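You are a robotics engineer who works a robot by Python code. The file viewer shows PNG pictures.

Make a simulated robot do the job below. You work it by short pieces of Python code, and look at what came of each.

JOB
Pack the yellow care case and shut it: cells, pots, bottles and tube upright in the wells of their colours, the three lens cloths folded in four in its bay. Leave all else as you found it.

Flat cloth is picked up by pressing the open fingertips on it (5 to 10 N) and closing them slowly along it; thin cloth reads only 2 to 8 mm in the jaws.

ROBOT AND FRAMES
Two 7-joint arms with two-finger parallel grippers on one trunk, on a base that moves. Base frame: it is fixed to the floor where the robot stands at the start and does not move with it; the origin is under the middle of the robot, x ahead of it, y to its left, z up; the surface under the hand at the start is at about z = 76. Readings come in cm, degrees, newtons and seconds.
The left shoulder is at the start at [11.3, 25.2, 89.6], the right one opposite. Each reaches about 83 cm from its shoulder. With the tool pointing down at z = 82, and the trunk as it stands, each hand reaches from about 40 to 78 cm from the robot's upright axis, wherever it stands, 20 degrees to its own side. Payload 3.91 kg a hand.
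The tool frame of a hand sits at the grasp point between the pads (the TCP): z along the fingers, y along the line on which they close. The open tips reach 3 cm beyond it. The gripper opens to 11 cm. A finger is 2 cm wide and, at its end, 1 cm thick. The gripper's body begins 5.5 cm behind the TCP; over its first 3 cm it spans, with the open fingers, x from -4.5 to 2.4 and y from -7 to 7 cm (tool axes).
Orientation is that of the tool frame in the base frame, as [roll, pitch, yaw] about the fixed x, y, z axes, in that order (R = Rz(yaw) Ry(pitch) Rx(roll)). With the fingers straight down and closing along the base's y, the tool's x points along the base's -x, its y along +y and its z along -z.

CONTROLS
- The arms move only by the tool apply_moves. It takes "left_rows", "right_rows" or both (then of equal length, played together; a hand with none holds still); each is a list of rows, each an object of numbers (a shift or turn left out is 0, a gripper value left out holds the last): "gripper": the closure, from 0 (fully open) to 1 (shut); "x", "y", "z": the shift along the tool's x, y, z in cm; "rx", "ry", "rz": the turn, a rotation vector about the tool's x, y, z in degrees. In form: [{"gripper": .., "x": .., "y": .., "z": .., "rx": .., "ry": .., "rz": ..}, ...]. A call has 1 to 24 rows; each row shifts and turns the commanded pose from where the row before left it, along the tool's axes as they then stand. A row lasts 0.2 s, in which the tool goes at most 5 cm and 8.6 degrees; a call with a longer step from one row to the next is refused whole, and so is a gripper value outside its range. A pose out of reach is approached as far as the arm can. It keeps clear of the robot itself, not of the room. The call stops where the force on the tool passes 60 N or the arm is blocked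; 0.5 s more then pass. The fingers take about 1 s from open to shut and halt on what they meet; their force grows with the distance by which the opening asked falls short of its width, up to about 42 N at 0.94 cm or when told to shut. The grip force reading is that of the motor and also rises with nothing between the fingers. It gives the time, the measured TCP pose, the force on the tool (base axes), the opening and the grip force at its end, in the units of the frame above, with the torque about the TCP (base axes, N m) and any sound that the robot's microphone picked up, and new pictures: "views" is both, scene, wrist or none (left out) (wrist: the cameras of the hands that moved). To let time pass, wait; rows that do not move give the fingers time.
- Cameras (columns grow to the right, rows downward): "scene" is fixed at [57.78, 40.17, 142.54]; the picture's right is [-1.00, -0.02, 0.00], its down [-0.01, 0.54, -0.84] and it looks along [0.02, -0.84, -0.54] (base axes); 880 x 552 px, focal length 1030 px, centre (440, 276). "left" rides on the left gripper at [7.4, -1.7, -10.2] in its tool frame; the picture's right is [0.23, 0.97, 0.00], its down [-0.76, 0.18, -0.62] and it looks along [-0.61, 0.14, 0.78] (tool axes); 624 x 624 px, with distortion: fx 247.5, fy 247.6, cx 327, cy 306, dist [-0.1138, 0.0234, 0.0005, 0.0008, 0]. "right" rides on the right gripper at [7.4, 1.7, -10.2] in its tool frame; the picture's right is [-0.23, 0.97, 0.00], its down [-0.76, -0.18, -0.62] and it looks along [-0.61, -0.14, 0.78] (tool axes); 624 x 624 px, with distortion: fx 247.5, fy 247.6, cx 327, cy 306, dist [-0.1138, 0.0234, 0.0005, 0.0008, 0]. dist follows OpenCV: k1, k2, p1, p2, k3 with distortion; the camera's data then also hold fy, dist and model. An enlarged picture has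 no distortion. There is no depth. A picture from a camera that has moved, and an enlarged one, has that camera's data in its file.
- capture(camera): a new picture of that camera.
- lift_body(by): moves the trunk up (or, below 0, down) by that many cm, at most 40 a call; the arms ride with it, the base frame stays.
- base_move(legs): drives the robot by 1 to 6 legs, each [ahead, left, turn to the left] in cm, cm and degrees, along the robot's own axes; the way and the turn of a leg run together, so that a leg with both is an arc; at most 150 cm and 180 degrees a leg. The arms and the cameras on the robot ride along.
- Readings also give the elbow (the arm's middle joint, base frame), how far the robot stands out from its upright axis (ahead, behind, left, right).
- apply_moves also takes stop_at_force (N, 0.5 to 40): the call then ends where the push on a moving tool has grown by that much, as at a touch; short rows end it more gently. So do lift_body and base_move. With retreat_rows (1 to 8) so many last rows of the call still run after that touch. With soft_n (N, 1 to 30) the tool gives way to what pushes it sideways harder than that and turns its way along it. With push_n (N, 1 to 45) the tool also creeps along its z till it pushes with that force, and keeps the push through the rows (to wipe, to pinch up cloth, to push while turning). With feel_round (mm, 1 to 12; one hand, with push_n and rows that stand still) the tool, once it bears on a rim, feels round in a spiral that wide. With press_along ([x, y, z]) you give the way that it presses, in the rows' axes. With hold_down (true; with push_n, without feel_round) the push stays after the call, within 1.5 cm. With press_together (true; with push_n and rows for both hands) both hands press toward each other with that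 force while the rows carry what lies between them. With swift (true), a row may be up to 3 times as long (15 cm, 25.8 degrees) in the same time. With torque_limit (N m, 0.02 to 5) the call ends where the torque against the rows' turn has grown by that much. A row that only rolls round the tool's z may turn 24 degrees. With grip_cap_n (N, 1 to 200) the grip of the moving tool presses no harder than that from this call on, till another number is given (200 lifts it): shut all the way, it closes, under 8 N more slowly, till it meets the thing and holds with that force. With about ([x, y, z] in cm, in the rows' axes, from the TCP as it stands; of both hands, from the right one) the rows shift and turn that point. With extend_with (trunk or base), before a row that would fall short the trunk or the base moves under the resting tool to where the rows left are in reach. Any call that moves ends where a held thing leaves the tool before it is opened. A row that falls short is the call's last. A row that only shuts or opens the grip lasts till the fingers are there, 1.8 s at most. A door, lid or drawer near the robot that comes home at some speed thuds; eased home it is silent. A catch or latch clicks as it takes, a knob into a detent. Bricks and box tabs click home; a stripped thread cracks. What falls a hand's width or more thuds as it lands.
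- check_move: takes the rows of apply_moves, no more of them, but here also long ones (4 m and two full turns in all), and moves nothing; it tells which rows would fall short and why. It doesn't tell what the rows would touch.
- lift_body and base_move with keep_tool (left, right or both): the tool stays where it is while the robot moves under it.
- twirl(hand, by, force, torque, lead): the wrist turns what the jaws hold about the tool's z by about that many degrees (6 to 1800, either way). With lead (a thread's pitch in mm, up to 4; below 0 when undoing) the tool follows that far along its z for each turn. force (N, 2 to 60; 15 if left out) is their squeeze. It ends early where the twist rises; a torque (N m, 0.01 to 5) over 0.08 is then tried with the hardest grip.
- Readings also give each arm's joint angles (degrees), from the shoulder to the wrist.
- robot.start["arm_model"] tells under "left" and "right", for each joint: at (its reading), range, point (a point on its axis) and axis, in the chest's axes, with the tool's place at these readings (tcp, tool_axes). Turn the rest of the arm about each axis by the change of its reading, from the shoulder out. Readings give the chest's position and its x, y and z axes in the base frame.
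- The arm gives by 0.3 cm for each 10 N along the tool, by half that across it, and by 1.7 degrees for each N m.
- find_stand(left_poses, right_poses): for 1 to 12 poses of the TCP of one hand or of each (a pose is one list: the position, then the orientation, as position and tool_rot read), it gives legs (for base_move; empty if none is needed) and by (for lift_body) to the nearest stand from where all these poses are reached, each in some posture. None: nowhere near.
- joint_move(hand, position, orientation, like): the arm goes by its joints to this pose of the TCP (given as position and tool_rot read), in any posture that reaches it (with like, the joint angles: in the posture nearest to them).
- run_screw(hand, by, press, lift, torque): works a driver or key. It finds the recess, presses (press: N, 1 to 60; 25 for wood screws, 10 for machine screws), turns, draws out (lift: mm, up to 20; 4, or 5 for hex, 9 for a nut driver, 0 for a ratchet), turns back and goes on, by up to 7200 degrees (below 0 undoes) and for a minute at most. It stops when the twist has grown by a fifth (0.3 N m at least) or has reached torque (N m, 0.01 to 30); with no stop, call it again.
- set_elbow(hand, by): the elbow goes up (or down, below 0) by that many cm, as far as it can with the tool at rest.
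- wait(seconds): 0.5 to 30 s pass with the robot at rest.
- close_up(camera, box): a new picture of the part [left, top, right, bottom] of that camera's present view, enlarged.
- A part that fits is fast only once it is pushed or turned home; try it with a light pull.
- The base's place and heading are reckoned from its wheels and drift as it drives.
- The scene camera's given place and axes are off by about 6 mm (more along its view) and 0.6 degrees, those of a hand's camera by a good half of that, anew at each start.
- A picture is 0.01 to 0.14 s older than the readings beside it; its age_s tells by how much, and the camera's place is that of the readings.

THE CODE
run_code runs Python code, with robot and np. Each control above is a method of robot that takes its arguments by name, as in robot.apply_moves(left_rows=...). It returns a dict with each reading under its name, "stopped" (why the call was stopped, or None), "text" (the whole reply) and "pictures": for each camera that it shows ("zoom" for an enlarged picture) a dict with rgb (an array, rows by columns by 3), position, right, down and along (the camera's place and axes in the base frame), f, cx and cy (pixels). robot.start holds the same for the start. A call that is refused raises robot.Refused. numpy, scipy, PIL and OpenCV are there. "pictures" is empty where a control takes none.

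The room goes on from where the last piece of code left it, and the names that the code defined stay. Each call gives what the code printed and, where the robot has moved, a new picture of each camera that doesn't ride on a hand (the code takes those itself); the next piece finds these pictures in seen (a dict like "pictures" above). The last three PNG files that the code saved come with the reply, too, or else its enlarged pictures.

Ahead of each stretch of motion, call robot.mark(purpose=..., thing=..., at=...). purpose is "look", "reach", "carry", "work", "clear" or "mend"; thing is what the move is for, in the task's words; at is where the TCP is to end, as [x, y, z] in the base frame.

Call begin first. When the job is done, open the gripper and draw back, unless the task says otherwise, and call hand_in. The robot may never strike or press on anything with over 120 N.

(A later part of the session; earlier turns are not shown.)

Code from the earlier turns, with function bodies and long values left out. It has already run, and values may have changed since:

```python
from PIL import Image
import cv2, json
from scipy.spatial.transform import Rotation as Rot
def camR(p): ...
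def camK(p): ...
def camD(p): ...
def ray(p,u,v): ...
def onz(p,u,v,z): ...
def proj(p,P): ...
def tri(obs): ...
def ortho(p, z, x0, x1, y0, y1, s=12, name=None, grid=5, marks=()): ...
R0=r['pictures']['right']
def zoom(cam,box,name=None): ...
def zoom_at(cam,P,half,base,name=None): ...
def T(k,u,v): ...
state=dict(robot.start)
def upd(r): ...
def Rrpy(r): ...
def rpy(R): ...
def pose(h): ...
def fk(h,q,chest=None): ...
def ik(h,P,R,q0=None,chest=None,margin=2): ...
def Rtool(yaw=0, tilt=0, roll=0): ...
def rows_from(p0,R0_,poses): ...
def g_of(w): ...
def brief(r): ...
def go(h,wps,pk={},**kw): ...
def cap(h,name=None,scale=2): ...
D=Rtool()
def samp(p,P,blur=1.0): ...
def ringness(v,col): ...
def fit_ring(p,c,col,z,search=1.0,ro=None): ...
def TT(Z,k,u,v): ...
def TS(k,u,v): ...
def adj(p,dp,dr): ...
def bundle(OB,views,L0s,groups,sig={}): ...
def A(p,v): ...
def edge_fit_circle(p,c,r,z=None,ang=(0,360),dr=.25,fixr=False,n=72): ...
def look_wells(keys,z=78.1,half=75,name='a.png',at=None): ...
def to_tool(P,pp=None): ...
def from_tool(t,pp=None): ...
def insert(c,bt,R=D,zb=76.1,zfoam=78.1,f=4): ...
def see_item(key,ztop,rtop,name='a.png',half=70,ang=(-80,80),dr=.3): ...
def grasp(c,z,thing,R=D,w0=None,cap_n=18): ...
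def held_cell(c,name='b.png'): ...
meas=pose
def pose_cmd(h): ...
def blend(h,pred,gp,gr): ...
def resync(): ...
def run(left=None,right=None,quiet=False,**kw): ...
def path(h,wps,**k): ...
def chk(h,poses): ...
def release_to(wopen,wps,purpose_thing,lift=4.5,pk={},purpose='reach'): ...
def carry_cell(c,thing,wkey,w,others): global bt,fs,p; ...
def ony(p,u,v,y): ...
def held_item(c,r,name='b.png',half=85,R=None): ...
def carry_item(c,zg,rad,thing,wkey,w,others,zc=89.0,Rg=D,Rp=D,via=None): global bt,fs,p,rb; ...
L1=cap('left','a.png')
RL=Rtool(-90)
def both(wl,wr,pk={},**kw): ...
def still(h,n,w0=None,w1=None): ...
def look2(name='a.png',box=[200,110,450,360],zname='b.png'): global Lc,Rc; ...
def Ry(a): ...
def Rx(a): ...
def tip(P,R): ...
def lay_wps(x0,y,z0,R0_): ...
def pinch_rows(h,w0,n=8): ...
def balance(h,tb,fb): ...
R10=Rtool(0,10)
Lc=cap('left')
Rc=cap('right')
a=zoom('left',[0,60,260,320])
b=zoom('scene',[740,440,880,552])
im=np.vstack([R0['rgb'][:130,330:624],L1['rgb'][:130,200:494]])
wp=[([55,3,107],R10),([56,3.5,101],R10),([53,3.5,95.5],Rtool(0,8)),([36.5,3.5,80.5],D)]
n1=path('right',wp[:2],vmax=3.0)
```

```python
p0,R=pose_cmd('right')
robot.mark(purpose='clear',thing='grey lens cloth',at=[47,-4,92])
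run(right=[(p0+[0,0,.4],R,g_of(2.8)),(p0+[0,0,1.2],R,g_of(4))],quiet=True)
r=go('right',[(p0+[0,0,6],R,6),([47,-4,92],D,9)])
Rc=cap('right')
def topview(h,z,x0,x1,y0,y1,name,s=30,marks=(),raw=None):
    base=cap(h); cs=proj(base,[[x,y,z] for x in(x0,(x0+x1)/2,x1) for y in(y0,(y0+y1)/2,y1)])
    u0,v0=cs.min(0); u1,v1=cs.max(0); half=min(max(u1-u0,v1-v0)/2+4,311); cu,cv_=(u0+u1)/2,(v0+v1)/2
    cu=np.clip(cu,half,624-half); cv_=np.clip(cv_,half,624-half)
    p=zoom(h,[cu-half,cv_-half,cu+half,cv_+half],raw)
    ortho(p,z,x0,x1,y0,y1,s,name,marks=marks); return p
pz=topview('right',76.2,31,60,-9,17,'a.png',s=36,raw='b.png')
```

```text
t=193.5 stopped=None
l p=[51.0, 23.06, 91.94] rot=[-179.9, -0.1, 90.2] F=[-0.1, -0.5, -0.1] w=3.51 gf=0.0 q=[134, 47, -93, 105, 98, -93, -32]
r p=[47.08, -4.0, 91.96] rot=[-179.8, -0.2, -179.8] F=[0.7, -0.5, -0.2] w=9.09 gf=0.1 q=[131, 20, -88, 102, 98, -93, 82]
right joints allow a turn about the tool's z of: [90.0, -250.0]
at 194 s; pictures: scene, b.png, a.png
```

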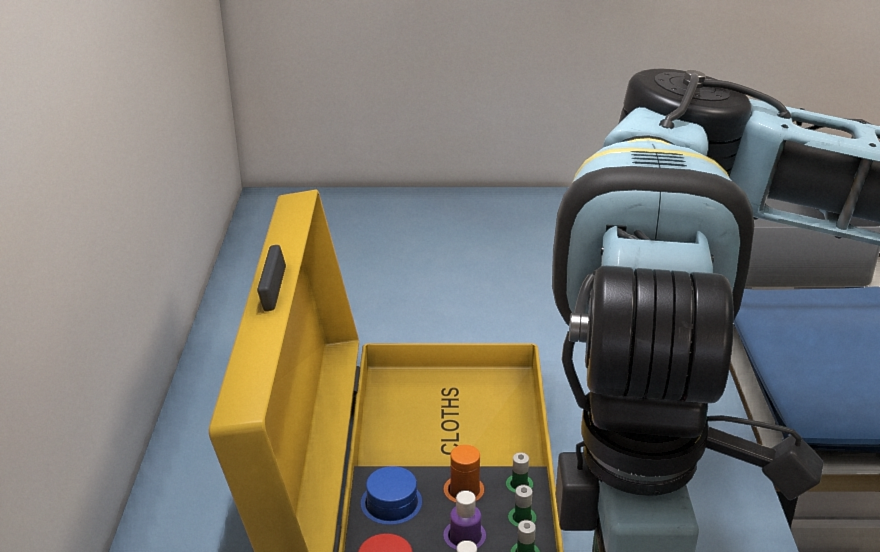

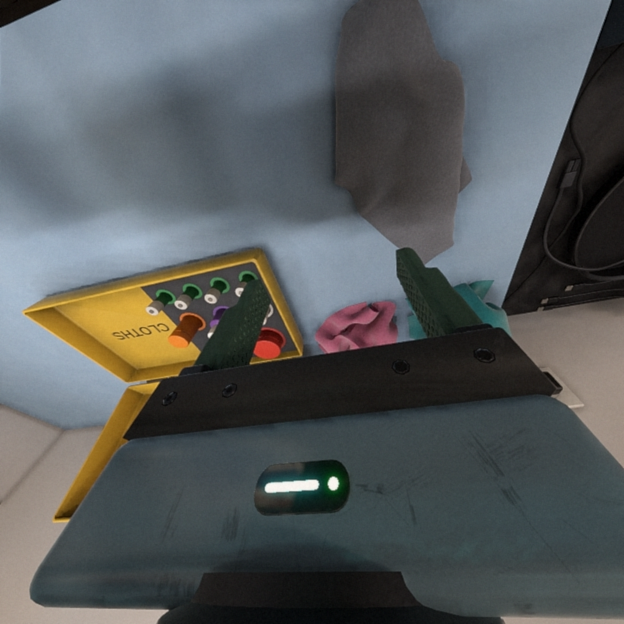

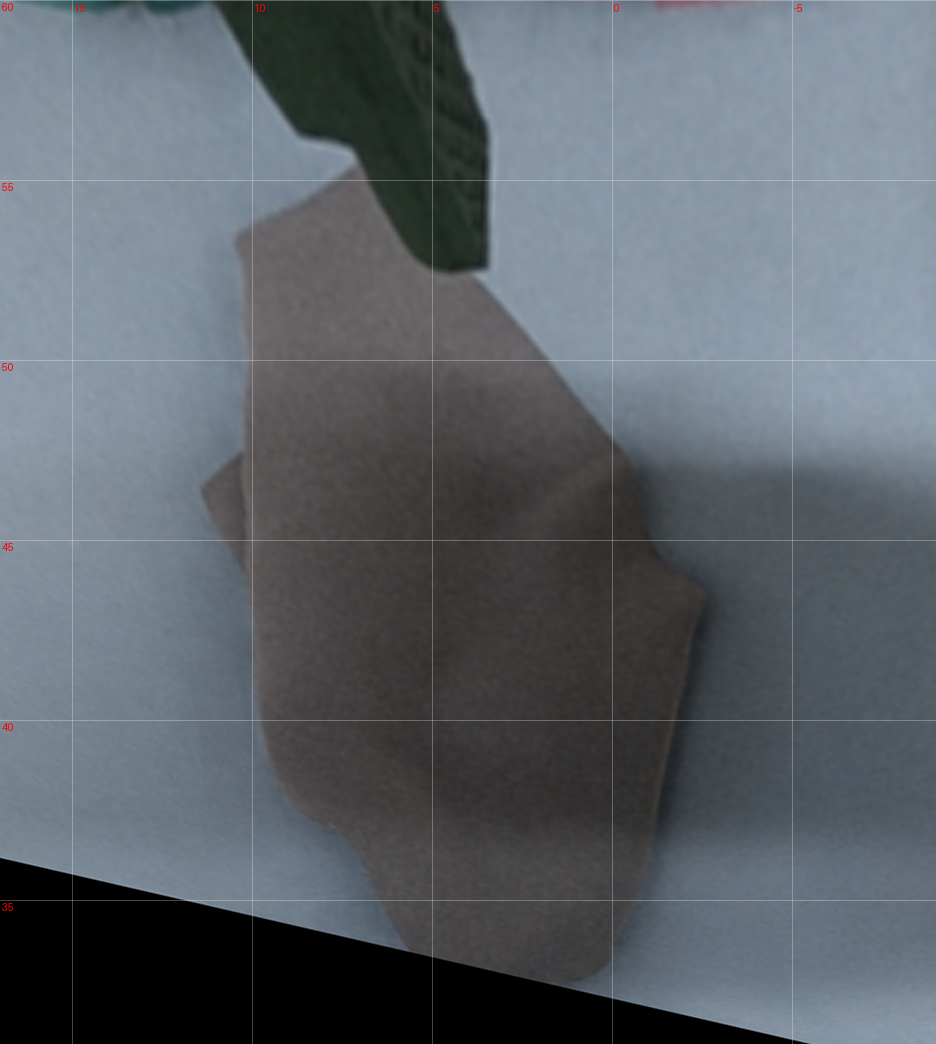

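```python
def approach(h,P,R,w,zt,thing,via=(),vmax=3.5,purpose='reach'):
    robot.mark(purpose=purpose,thing=thing,at=[P[0],P[1],zt+3])
    return go(h,list(via)+[(tip([P[0],P[1],zt+3.5],R),R,w)],pk=dict(vmax=vmax))
Rg=Rtool(80)
cor=np.array([55.7,6.8]); bis=np.array([-.985,.17]); P=cor+3.0*bis
r=approach('right',P,Rg,3.2,75.6,'corner of grey lens cloth',via=[([51,3,86],Rtool(60),3.2)],purpose='mend')
pz=topview('right',75.9,48,60,1,13,'a.png',s=60,marks=[state['right_position']],raw='b.png')
```

```text
t=196.6 stopped=None
l p=[51.0, 23.04, 91.95] rot=[-179.9, -0.2, 90.2] F=[-0.2, -0.7, 0.3] w=3.51 gf=0.1 q=[134, 47, -93, 105, 98, -93, -32]
r p=[52.71, 7.37, 82.11] rot=[-179.7, -0.1, -100.0] F=[0.3, -0.3, 0.5] w=3.19 gf=0.1 q=[121, -2, -93, 72, 89, -86, -6]
right joints allow a turn about the tool's z of: [180.0, -160.0]
at 197 s; pictures: scene, b.png, a.png
```

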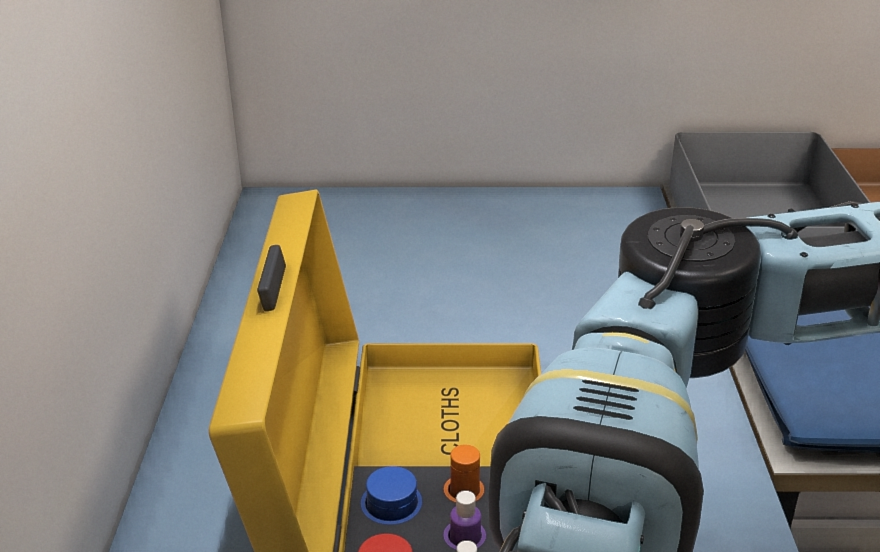

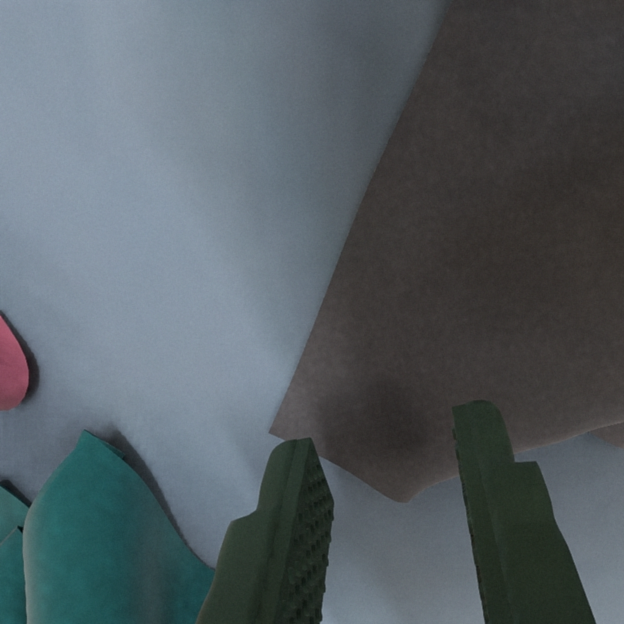

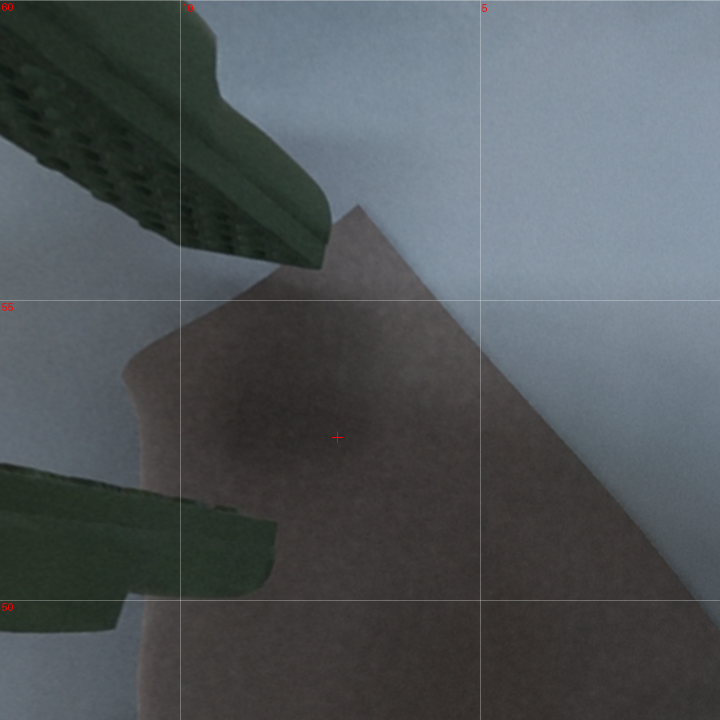

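```python
def pinch(h,P,R,w,zt,thing,F=6,steps=3,purpose='work',cap_n=30):
    robot.mark(purpose=purpose,thing=thing,at=list(tip([P[0],P[1],zt],R)))
    go(h,[(tip([P[0],P[1],zt+.45],R),R,w)],pk=dict(vmax=2),quiet=True)
    tb=np.array(state[h+'_ft_torque']); fb=np.array(state[h+'_contact_force'])
    run(**{h:still(h,3)},push_n=F,quiet=True); balance(h,tb,fb)
    return run(**{h:still(h,steps,w,0)},push_n=F,grip_cap_n=cap_n)
r=pinch('right',[53.45,7.2],Rx(0)@Rg,3.2,75.55,'corner of grey lens cloth',purpose='mend')
z_=zoom('right',[230,170,410,350],'a.png')
```

```text
N 6.2 N(+y finger) 7.8 N(-y finger) -1.6 tau [-0.18  0.07 -0.03]
t=205.1 stopped=None
l p=[50.96, 23.05, 91.96] rot=[-179.9, -0.1, 90.2] F=[-0.1, -0.7, 0.2] w=3.51 gf=0.0 q=[134, 47, -93, 105, 98, -93, -32]
r p=[53.38, 7.25, 78.53] rot=[179.8, 0.1, -100.0] F=[-0.3, 0.3, 6.1] w=0.0 gf=2.0 q=[118, -2, -94, 68, 86, -84, -9]
right joints allow a turn about the tool's z of: [180.0, -160.0]
at 205 s; pictures: scene, a.png
```

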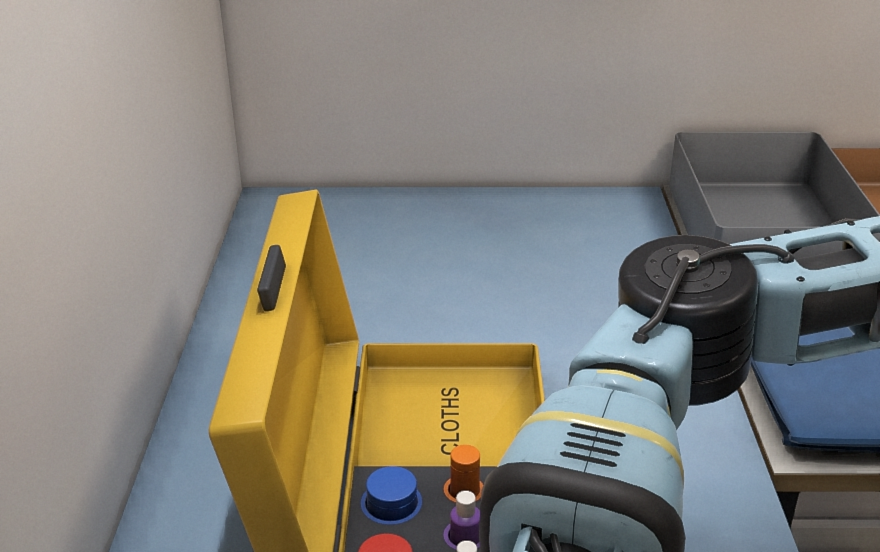

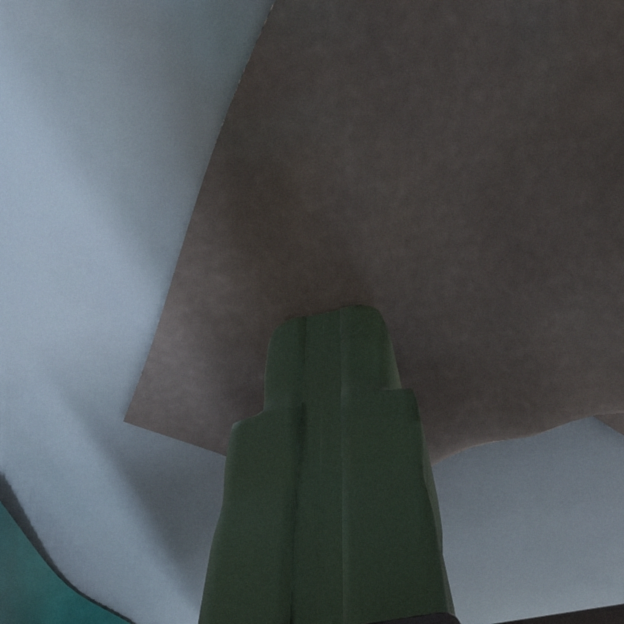

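```python
cor=onz(z_,124,421,75.8); print(cor)
def level(h,tb,fb,F,tol=.4,maxit=4,want=0.0):
    for it in range(maxit):
        N,diff,d=balance(h,tb,fb); e=diff/max(N,1)-want
        if abs(e)<tol: return True
        # +y finger overloaded -> lift it (tool z is down): negative turn about tool x
        a=-np.sign(e)*(np.degrees(.06/(200*d)) if abs(diff)>.8*N else 0)-np.clip(e*N*d*1.7*1.6,-1,1)
        p0,R=pose_cmd(h); Rn=R@Rot.from_euler('x',a,degrees=True).as_matrix(); Pn=tip(p0+3*R[:,2],Rn)
        print(' roll by',round(a,2)); run(**{h:[(Pn,Rn,None)]*4},push_n=F,quiet=True)
    N,diff,d=balance(h,tb,fb); return abs(diff/N-want)<tol
def rollx(R,a): return R@Rot.from_euler('x',a,degrees=True).as_matrix()
p0,R=pose_cmd('right'); Rn=rollx(R,-1.0); P=np.r_[cor[:2]+3.4*bis,75.95]
robot.mark(purpose='mend',thing='corner of grey lens cloth',at=list(tip(P,Rn)))
run(right=[(p0+[0,0,.9],R,None),(tip(P+[0,0,.5],Rn),Rn,g_of(2)),(tip(P+[0,0,.5],Rn),Rn,g_of(3.8)),(tip(P,Rn),Rn,None),(tip(P,Rn),Rn,None)],quiet=True)
tb=np.array(state['right_ft_torque']); fb=np.array(state['right_contact_force'])
run(right=still('right',3),push_n=7,quiet=True)
print(level('right',tb,fb,7))
z_=zoom('right',[230,170,410,350],'a.png'); print(state['right_position'],state['right_tool_rot'])
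```

```text
[57.7159297   6.88314855 75.8       ]
N 8.5 N(+y finger) 5.1 N(-y finger) 3.4 tau [-0.05  0.05  0.02]
True
[54.56, 7.42, 78.54] [179.0, 0.0, -100.1]
at 207 s; pictures: scene, a.png
```

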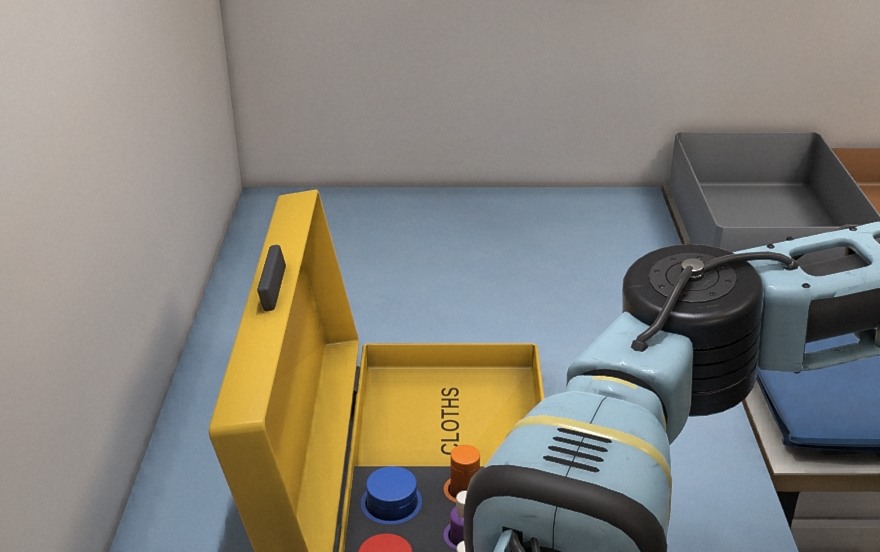

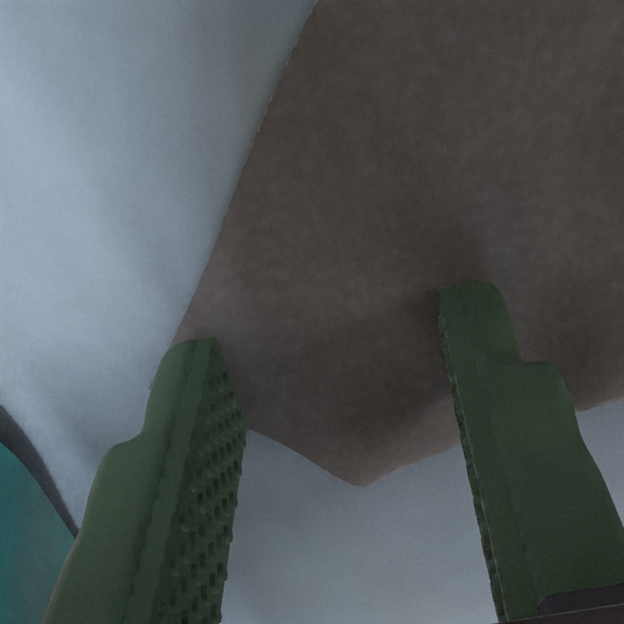

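```python
r=run(right=still('right',3,3.8,0),push_n=7,grip_cap_n=30)
z_=zoom('right',[230,170,410,350],'a.png')
```

```text
t=209.6 stopped=None
l p=[50.96, 23.04, 91.96] rot=[-179.9, -0.2, 90.2] F=[0.0, -0.5, 0.2] w=3.51 gf=0.1 q=[134, 47, -93, 105, 98, -93, -32]
r p=[54.47, 7.42, 78.57] rot=[179.0, 0.2, -100.1] F=[0.2, -1.2, 6.4] w=0.16 gf=25.8 q=[117, -4, -93, 64, 87, -85, -12]
right joints allow a turn about the tool's z of: [180.0, -160.0]
at 210 s; pictures: scene, a.png
```

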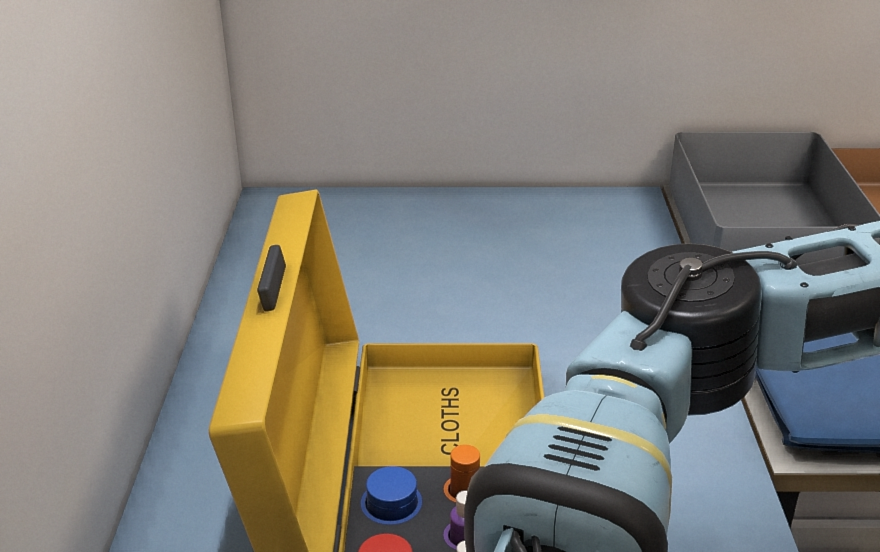

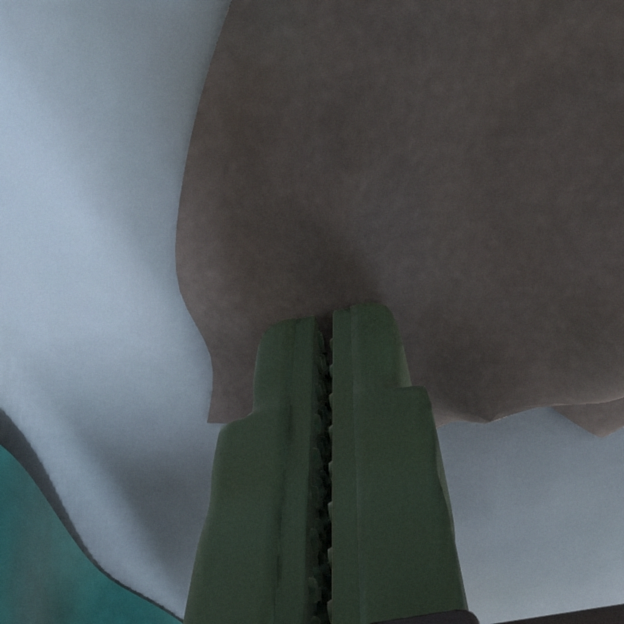

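```python
p0,R=pose_cmd('right')
Rh=Rtool(60,0,0)
wp=[(p0+[-2,0,6],Rg),([43,8,111.5],Ry(-12)@Rh)]
print(chk('right',wp))
robot.mark(purpose='mend',thing='spread grey lens cloth',at=[43,8,111.5])
r=go('right',wp,pk=dict(vmax=2.5))
look2(box=None)
a=zoom('right',[200,90,460,350]); b=zoom('left',[150,200,430,480]); Image.fromarray(np.hstack([b['rgb'],a['rgb']])).save('b.png')
```

```text
every row is in reach
t=213.1 stopped=None
l p=[50.99, 23.05, 91.94] rot=[-179.9, -0.2, 90.2] F=[-0.4, -0.7, 0.1] w=3.51 gf=0.1 q=[134, 47, -93, 105, 98, -93, -32]
r p=[43.05, 7.87, 111.18] rot=[-169.7, 6.0, -119.1] F=[0.5, 0.0, -0.1] w=0.16 gf=24.9 q=[151, -1, -77, 83, 105, -104, 28]
right joints allow a turn about the tool's z of: [150.0, -200.0]
at 216 s; pictures: scene, a.png, b.png
```

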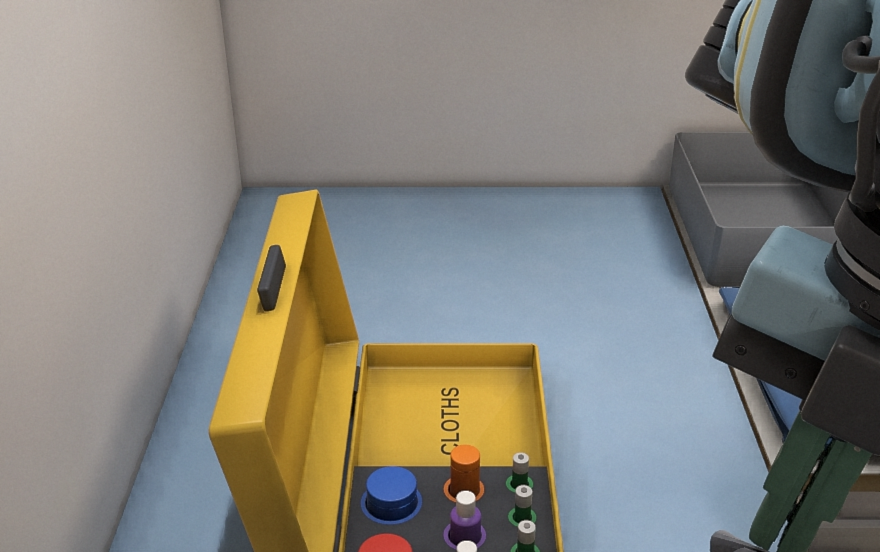

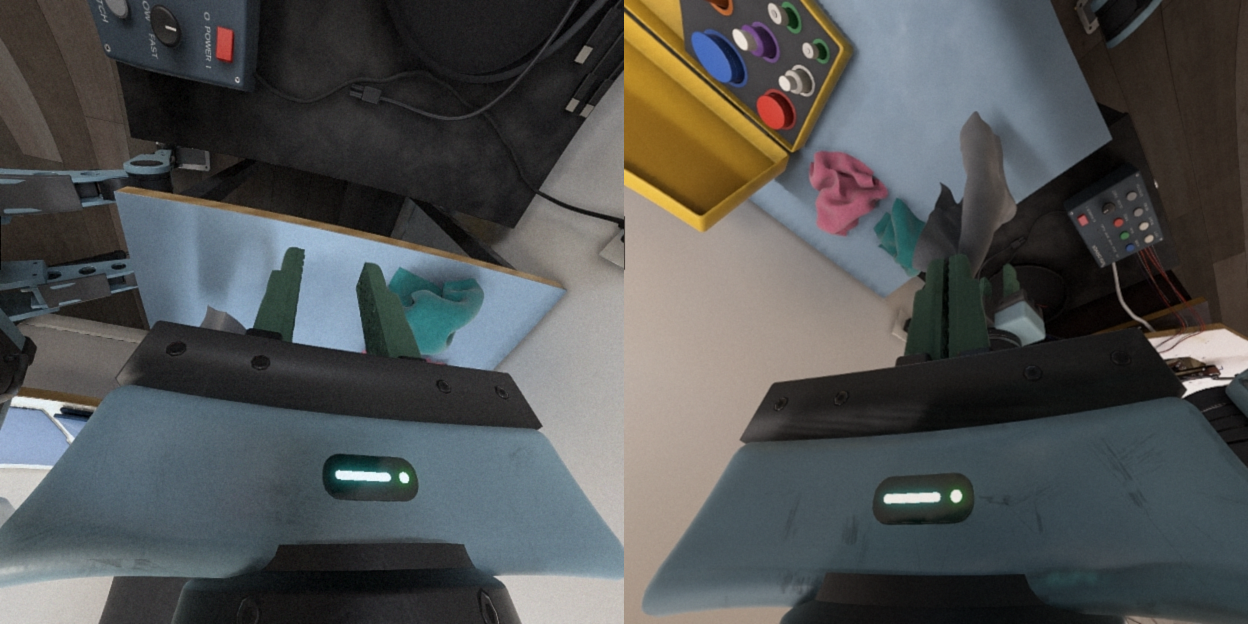

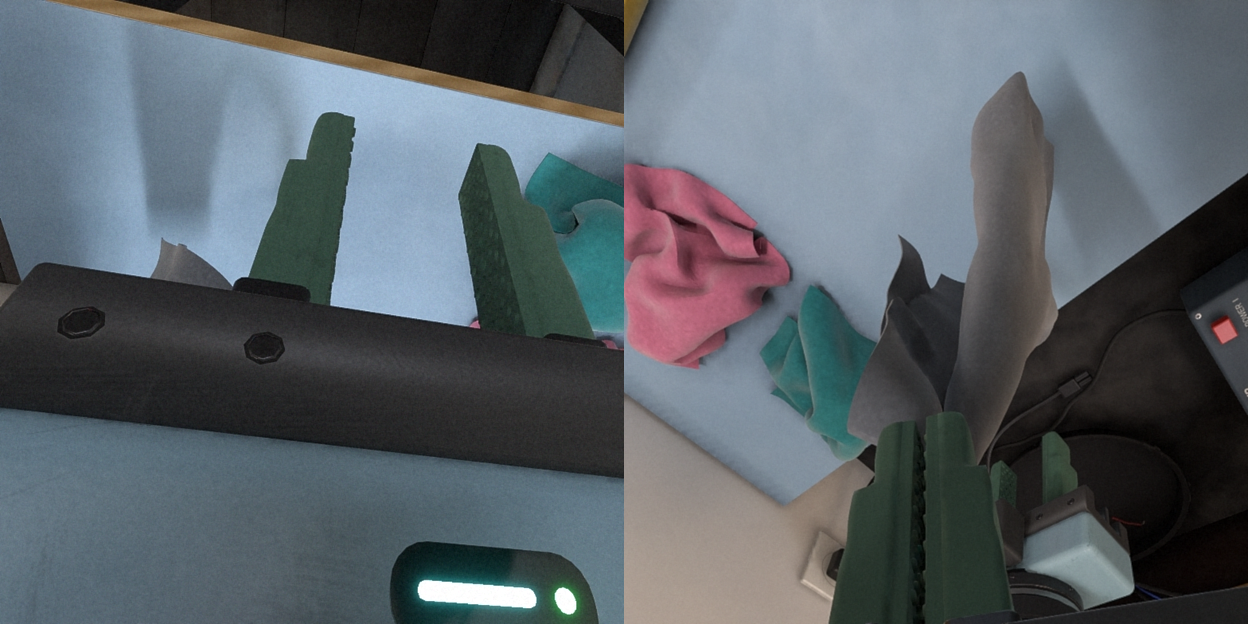

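```python
print('C3',tri([(b,162,238),(a,1020-624,72)]))
p0,R=meas('right'); G=p0+3*R[:,2]; print('grip',G)
def at_dist(p,u,v,G,L):
    d=ray(p,u,v); o=np.array(p['position'])-G; bq=o@d; t=-bq+np.sqrt(bq*bq-(o@o-L*L)); return G+o+t*d
for u,v in((902,236),(942,275),(1020,72)):
    print([np.round(at_dist(a,u-624,v,G,L),1) for L in(20,21.5,30)])
z_=zoom('right',[280,150,390,260],'a.png')
im=z_['rgb'].astype(float); im=255*np.clip(im/150,0,1)**.7; Image.fromarray(im.astype(np.uint8)).resize((1000,1000),Image.LANCZOS).save('a.png')
```

```text
C3 (array([39.15353176,  5.61850014, 75.95488335]), [0.85, 0.85])
grip [ 43.66874724   7.87871314 108.24451436]
[array([47.7,  5.6, 88.8]), array([48.3,  5.8, 87.3]), array([51.3,  6.7, 79.3])]
[array([47.5,  8.7, 88.6]), array([48. ,  9. , 87.2]), array([50.9, 10.6, 79.3])]
[array([38.7,  4.3, 89.2]), array([38.9,  4.5, 87.6]), array([39.7,  5.1, 78.6])]
at 217 s; pictures: a.png
```

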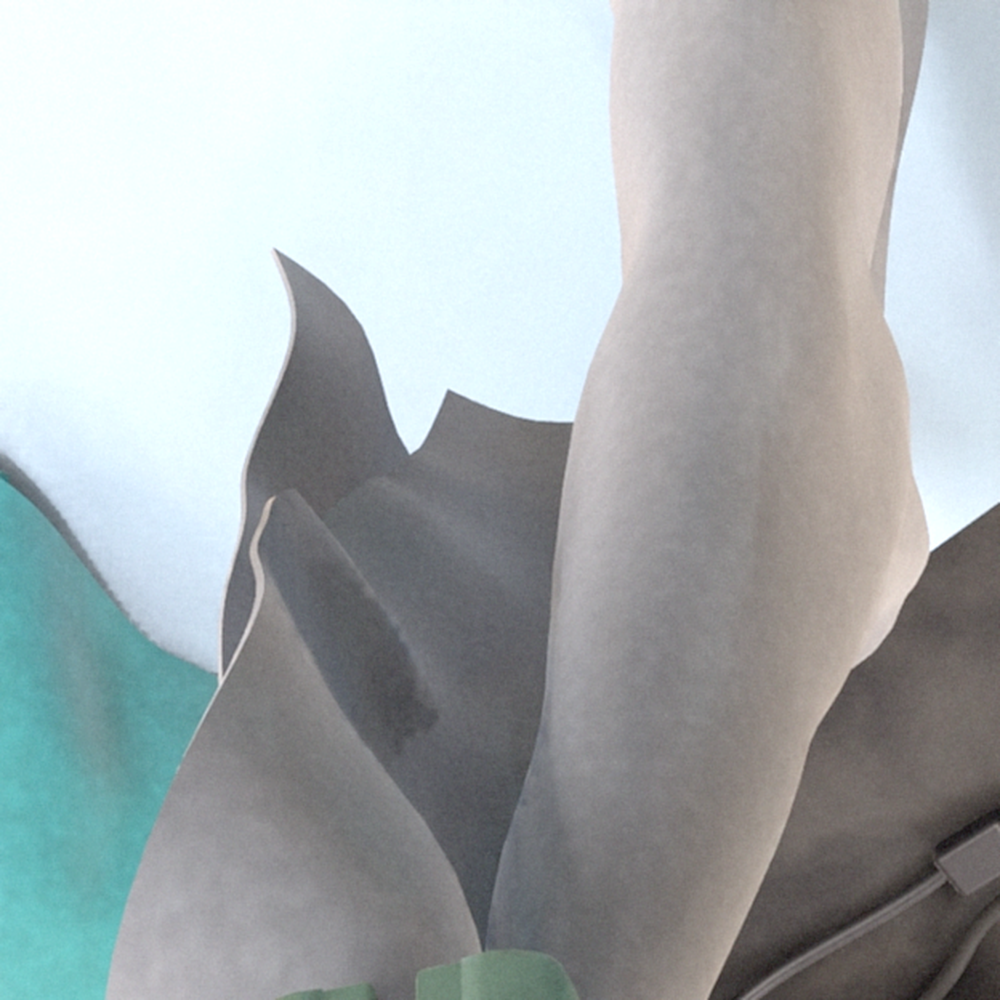

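```python
RH=Rx(-90)@RL
print(np.round(RH,2))
wp=[([46,24,88],RH,3.5)]
print(chk('left',wp)); q,e=ik('left',np.array(wp[0][0],float),RH); print(np.round(q),e,np.round(fk('left',q)[2][3]))
robot.mark(purpose='reach',thing='second corner of grey lens cloth',at=[46,24,88])
r=go('left',wp,pk=dict(wmax=8))
look2(box=None)
b=zoom('left',[130,0,500,370]); Image.fromarray(b['rgb']).resize((1000,1000),Image.LANCZOS).save('b.png')
```

```text
[[-0.  1.  0.]
 [ 0.  0. -1.]
 [-1. -0. -0.]]
every row is in reach
[ 66.  67. -47. 102. 162. -62. -98.] 0.00019655496831980516 [18. 55. 93.]
t=219.8 stopped=None
l p=[46.05, 24.04, 87.95] rot=[160.8, 89.8, 70.9] F=[0.2, -0.4, 0.9] w=3.51 gf=0.1 q=[69, 68, -51, 102, 164, -61, -100]
r p=[43.07, 7.87, 111.14] rot=[-169.8, 6.0, -119.1] F=[0.9, 0.6, 0.3] w=0.16 gf=24.4 q=[152, -1, -77, 83, 105, -104, 27]
left joints allow a turn about the tool's z of: [110.0, -270.0]
at 220 s; pictures: scene, a.png, b.png
```

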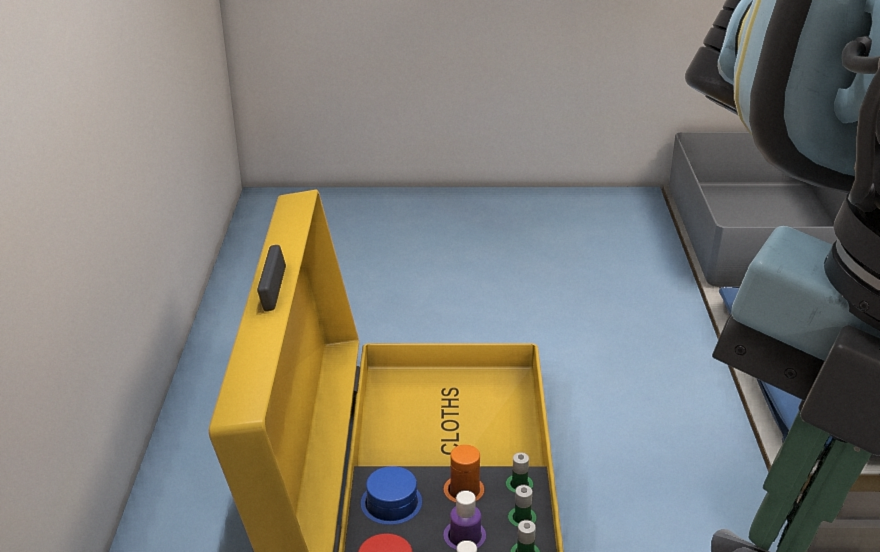

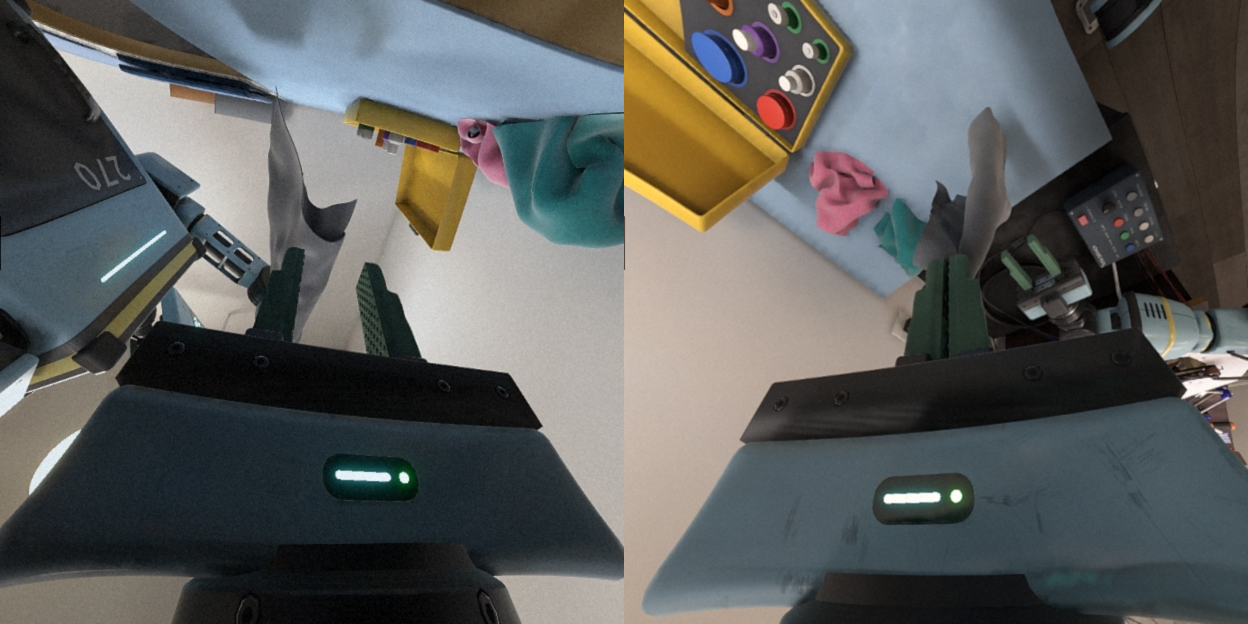

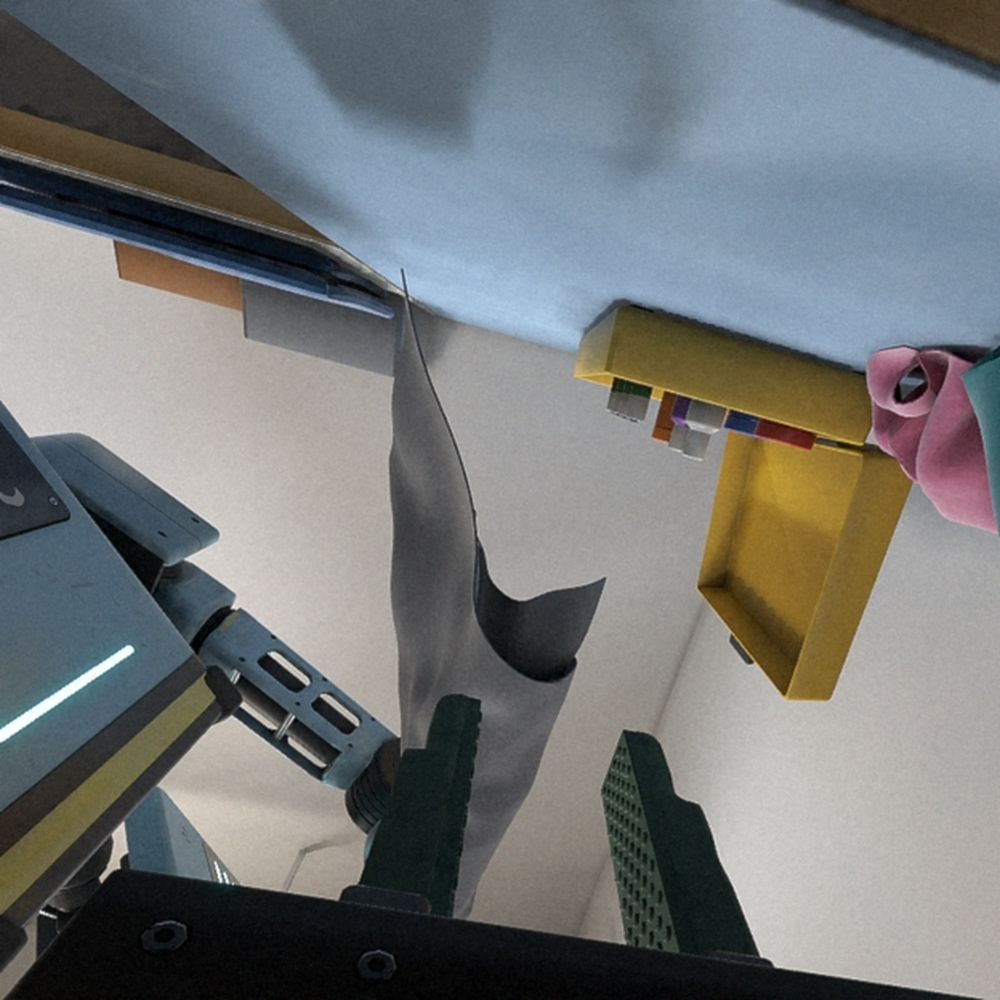

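```python
def upright(p,target,fov_cm,name=None,n=900,gam=None):
    o=np.array(p['position']); al=np.array(target,float)-o; dist=np.linalg.norm(al); al/=dist
    ri=np.cross(al,[0,0,1.0]) if abs(al[2])<.9 else np.cross(al,[1.0,0,0]); ri/=np.linalg.norm(ri); dn=np.cross(al,ri); f=n*dist/fov_cm
    U,V=np.meshgrid(np.arange(n),np.arange(n)); Pw=o+al+((U-n/2)/f)[...,None]*ri+((V-n/2)/f)[...,None]*dn
    uv=proj(p,Pw.reshape(-1,3)).astype(np.float32); im=cv2.remap(p['rgb'],uv[:,0].reshape(n,n),uv[:,1].reshape(n,n),cv2.INTER_CUBIC)
    if gam: im=(255*np.clip(im/gam,0,1)**.7).astype(np.uint8)
    q=dict(rgb=im,position=o,right=ri,down=dn,along=al,f=f,cx=n/2,cy=n/2)
    if name: Image.fromarray(im).save(name)
    return q
def aim(h,target,fov_cm,name=None,gam=190,n=900):
    base=cap(h); dist=np.linalg.norm(np.array(target)-base['position']); half=np.clip(base['f']*fov_cm/dist*.62,30,min(base['rgb'].shape[:2])/2-1)
    return upright(zoom_at(h,target,half,base),target,fov_cm,name,n,gam)
uL=aim('left',[45,7,88],16,'a.png'); uR=aim('right',[45,7,88],16,'b.png')
```

```text
at 220 s; pictures: a.png, b.png
```

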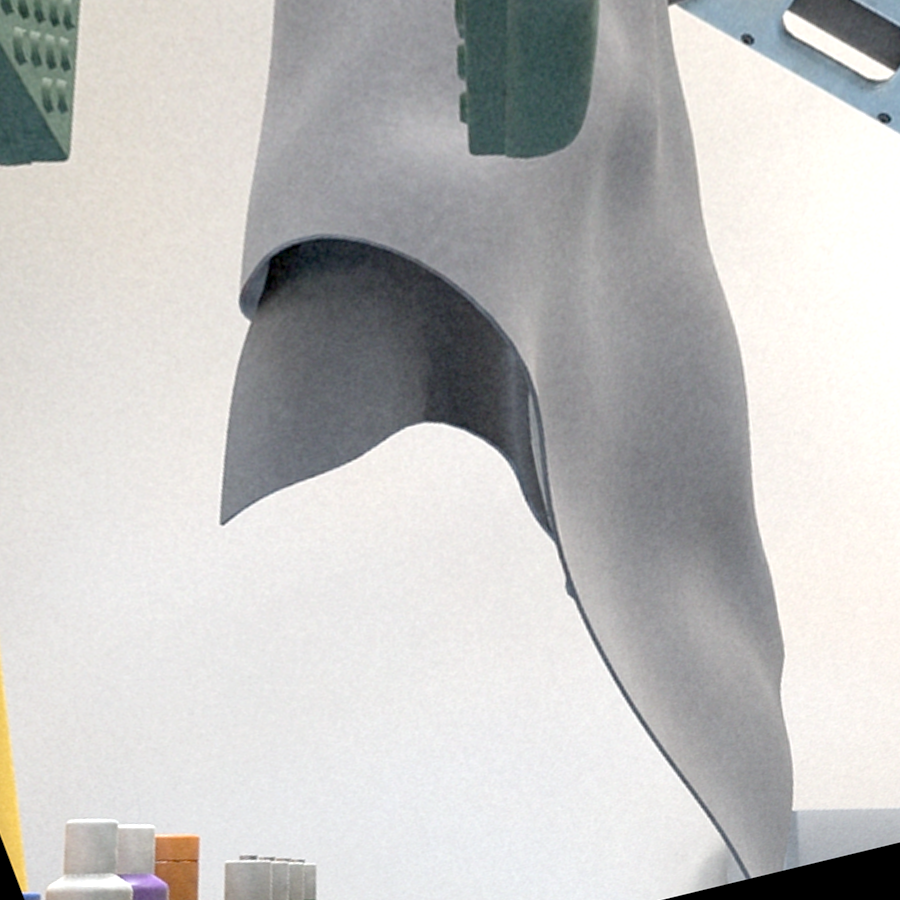

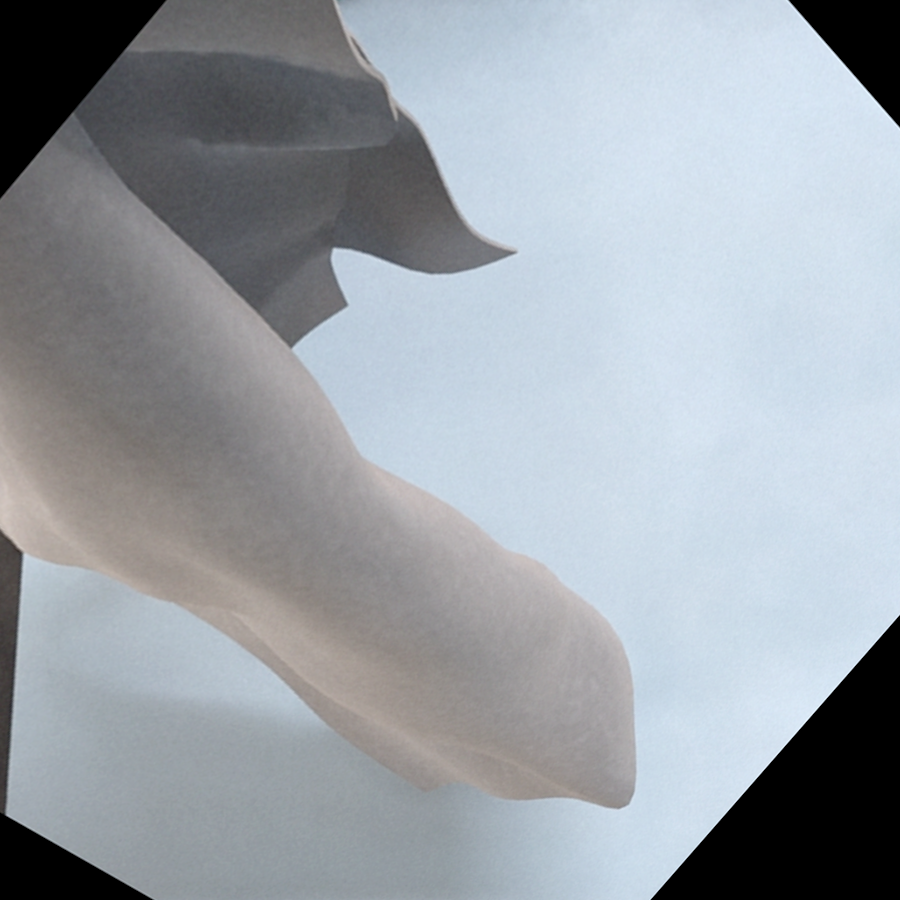

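```python
print('corner',tri([(uL,222,524),(uR,517,252)]))
print('other',tri([(uL,250,320),(uR,347,305)]),tri([(uL,250,320),(uR,397,120)]),tri([(uL,570,595),(uR,347,305)]))
def match_curve(pA,ptsA,pB,ptsB):
    B=np.array(ptsB,float); t=np.linspace(0,len(B)-1,200); Bd=np.stack([np.interp(t,np.arange(len(B)),B[:,k]) for k in(0,1)],1)
    for u,v in ptsA:
        rs=[tri([(pA,u,v),(pB,*b_)]) for b_ in Bd]; j=int(np.argmin([r_[1][0] for r_ in rs])); print((u,v),np.round(Bd[j]),np.round(rs[j][0],1),rs[j][1])
print('bottom edge'); match_curve(uL,[(270,495),(320,476),(370,453),(425,422)],uR,[(517,252),(480,266),(440,274),(400,267),(360,252),(333,247),(331,262),(347,305)])
print('up edge'); match_curve(uL,[(227,470),(232,410),(243,345)],uR,[(517,252),(480,235),(455,205),(435,165),(418,125),(400,103)])
```

```text
corner (array([49.17422772,  5.89879187, 86.90775368]), [0.04, 0.04])
other (array([47.83723058,  8.78996715, 89.55890232]), [0.57, 0.57]) (array([49.29081814,  7.20119253, 90.84799328]), [0.76, 0.76]) (array([45.61830844,  9.07183646, 85.99937164]), [2.78, 2.78])
bottom edge
(270, 495) [482. 265.] [48.5  6.4 87.4] [0.21, 0.21]
(320, 476) [347. 305.] [47.6  8.9 87.3] [0.52, 0.52]
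(370, 453) [347. 305.] [47.   8.7 87.8] [0.82, 0.82]
(425, 422) [347. 305.] [46.4  8.5 88.5] [1.14, 1.14]
up edge
(227, 470) [485. 237.] [49.1  6.4 87.8] [0.0, 0.0]
(232, 410) [467. 220.] [49.   6.6 88.9] [0.0, 0.0]
(243, 345) [453. 202.] [48.8  6.6 90.1] [0.0, 0.0]
at 220 s; pictures: none, as the robot has not moved
```

```python
def spin(h,ang,step=12,**kw):
    p0,R=pose_cmd(h); n=int(np.ceil(abs(ang)/step))+2; w=np.ones(n); w[0]=w[-1]=.35; w[1]=w[-2]=.7; s=np.cumsum(w)/w.sum()
    return run(**{h:[(p0,R@Rot.from_euler('z',-ang*x,degrees=True).as_matrix(),None) for x in s]},**kw)
robot.mark(purpose='work',thing='turn second corner of grey lens cloth to the left hand',at=list(state['right_position']))
r=spin('right',165)
upd(robot.wait(seconds=1.5))
uL=aim('left',[42,8,88],20,'a.png'); uR=aim('right',[42,8,88],20,'b.png')
```

```text
t=223.4 stopped=None
l p=[46.06, 24.03, 87.99] rot=[167.7, 89.7, 77.9] F=[-0.1, -0.3, 0.8] w=3.51 gf=0.0 q=[70, 68, -51, 102, 164, -61, -100]
r p=[43.07, 7.88, 111.14] rot=[171.7, -8.4, 45.6] F=[0.9, -0.2, 0.1] w=0.16 gf=24.7 q=[150, -2, -75, 83, 103, -106, -137]
right joints allow a turn about the tool's z of: [310.0, -30.0]
at 226 s; pictures: scene, a.png, b.png
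```

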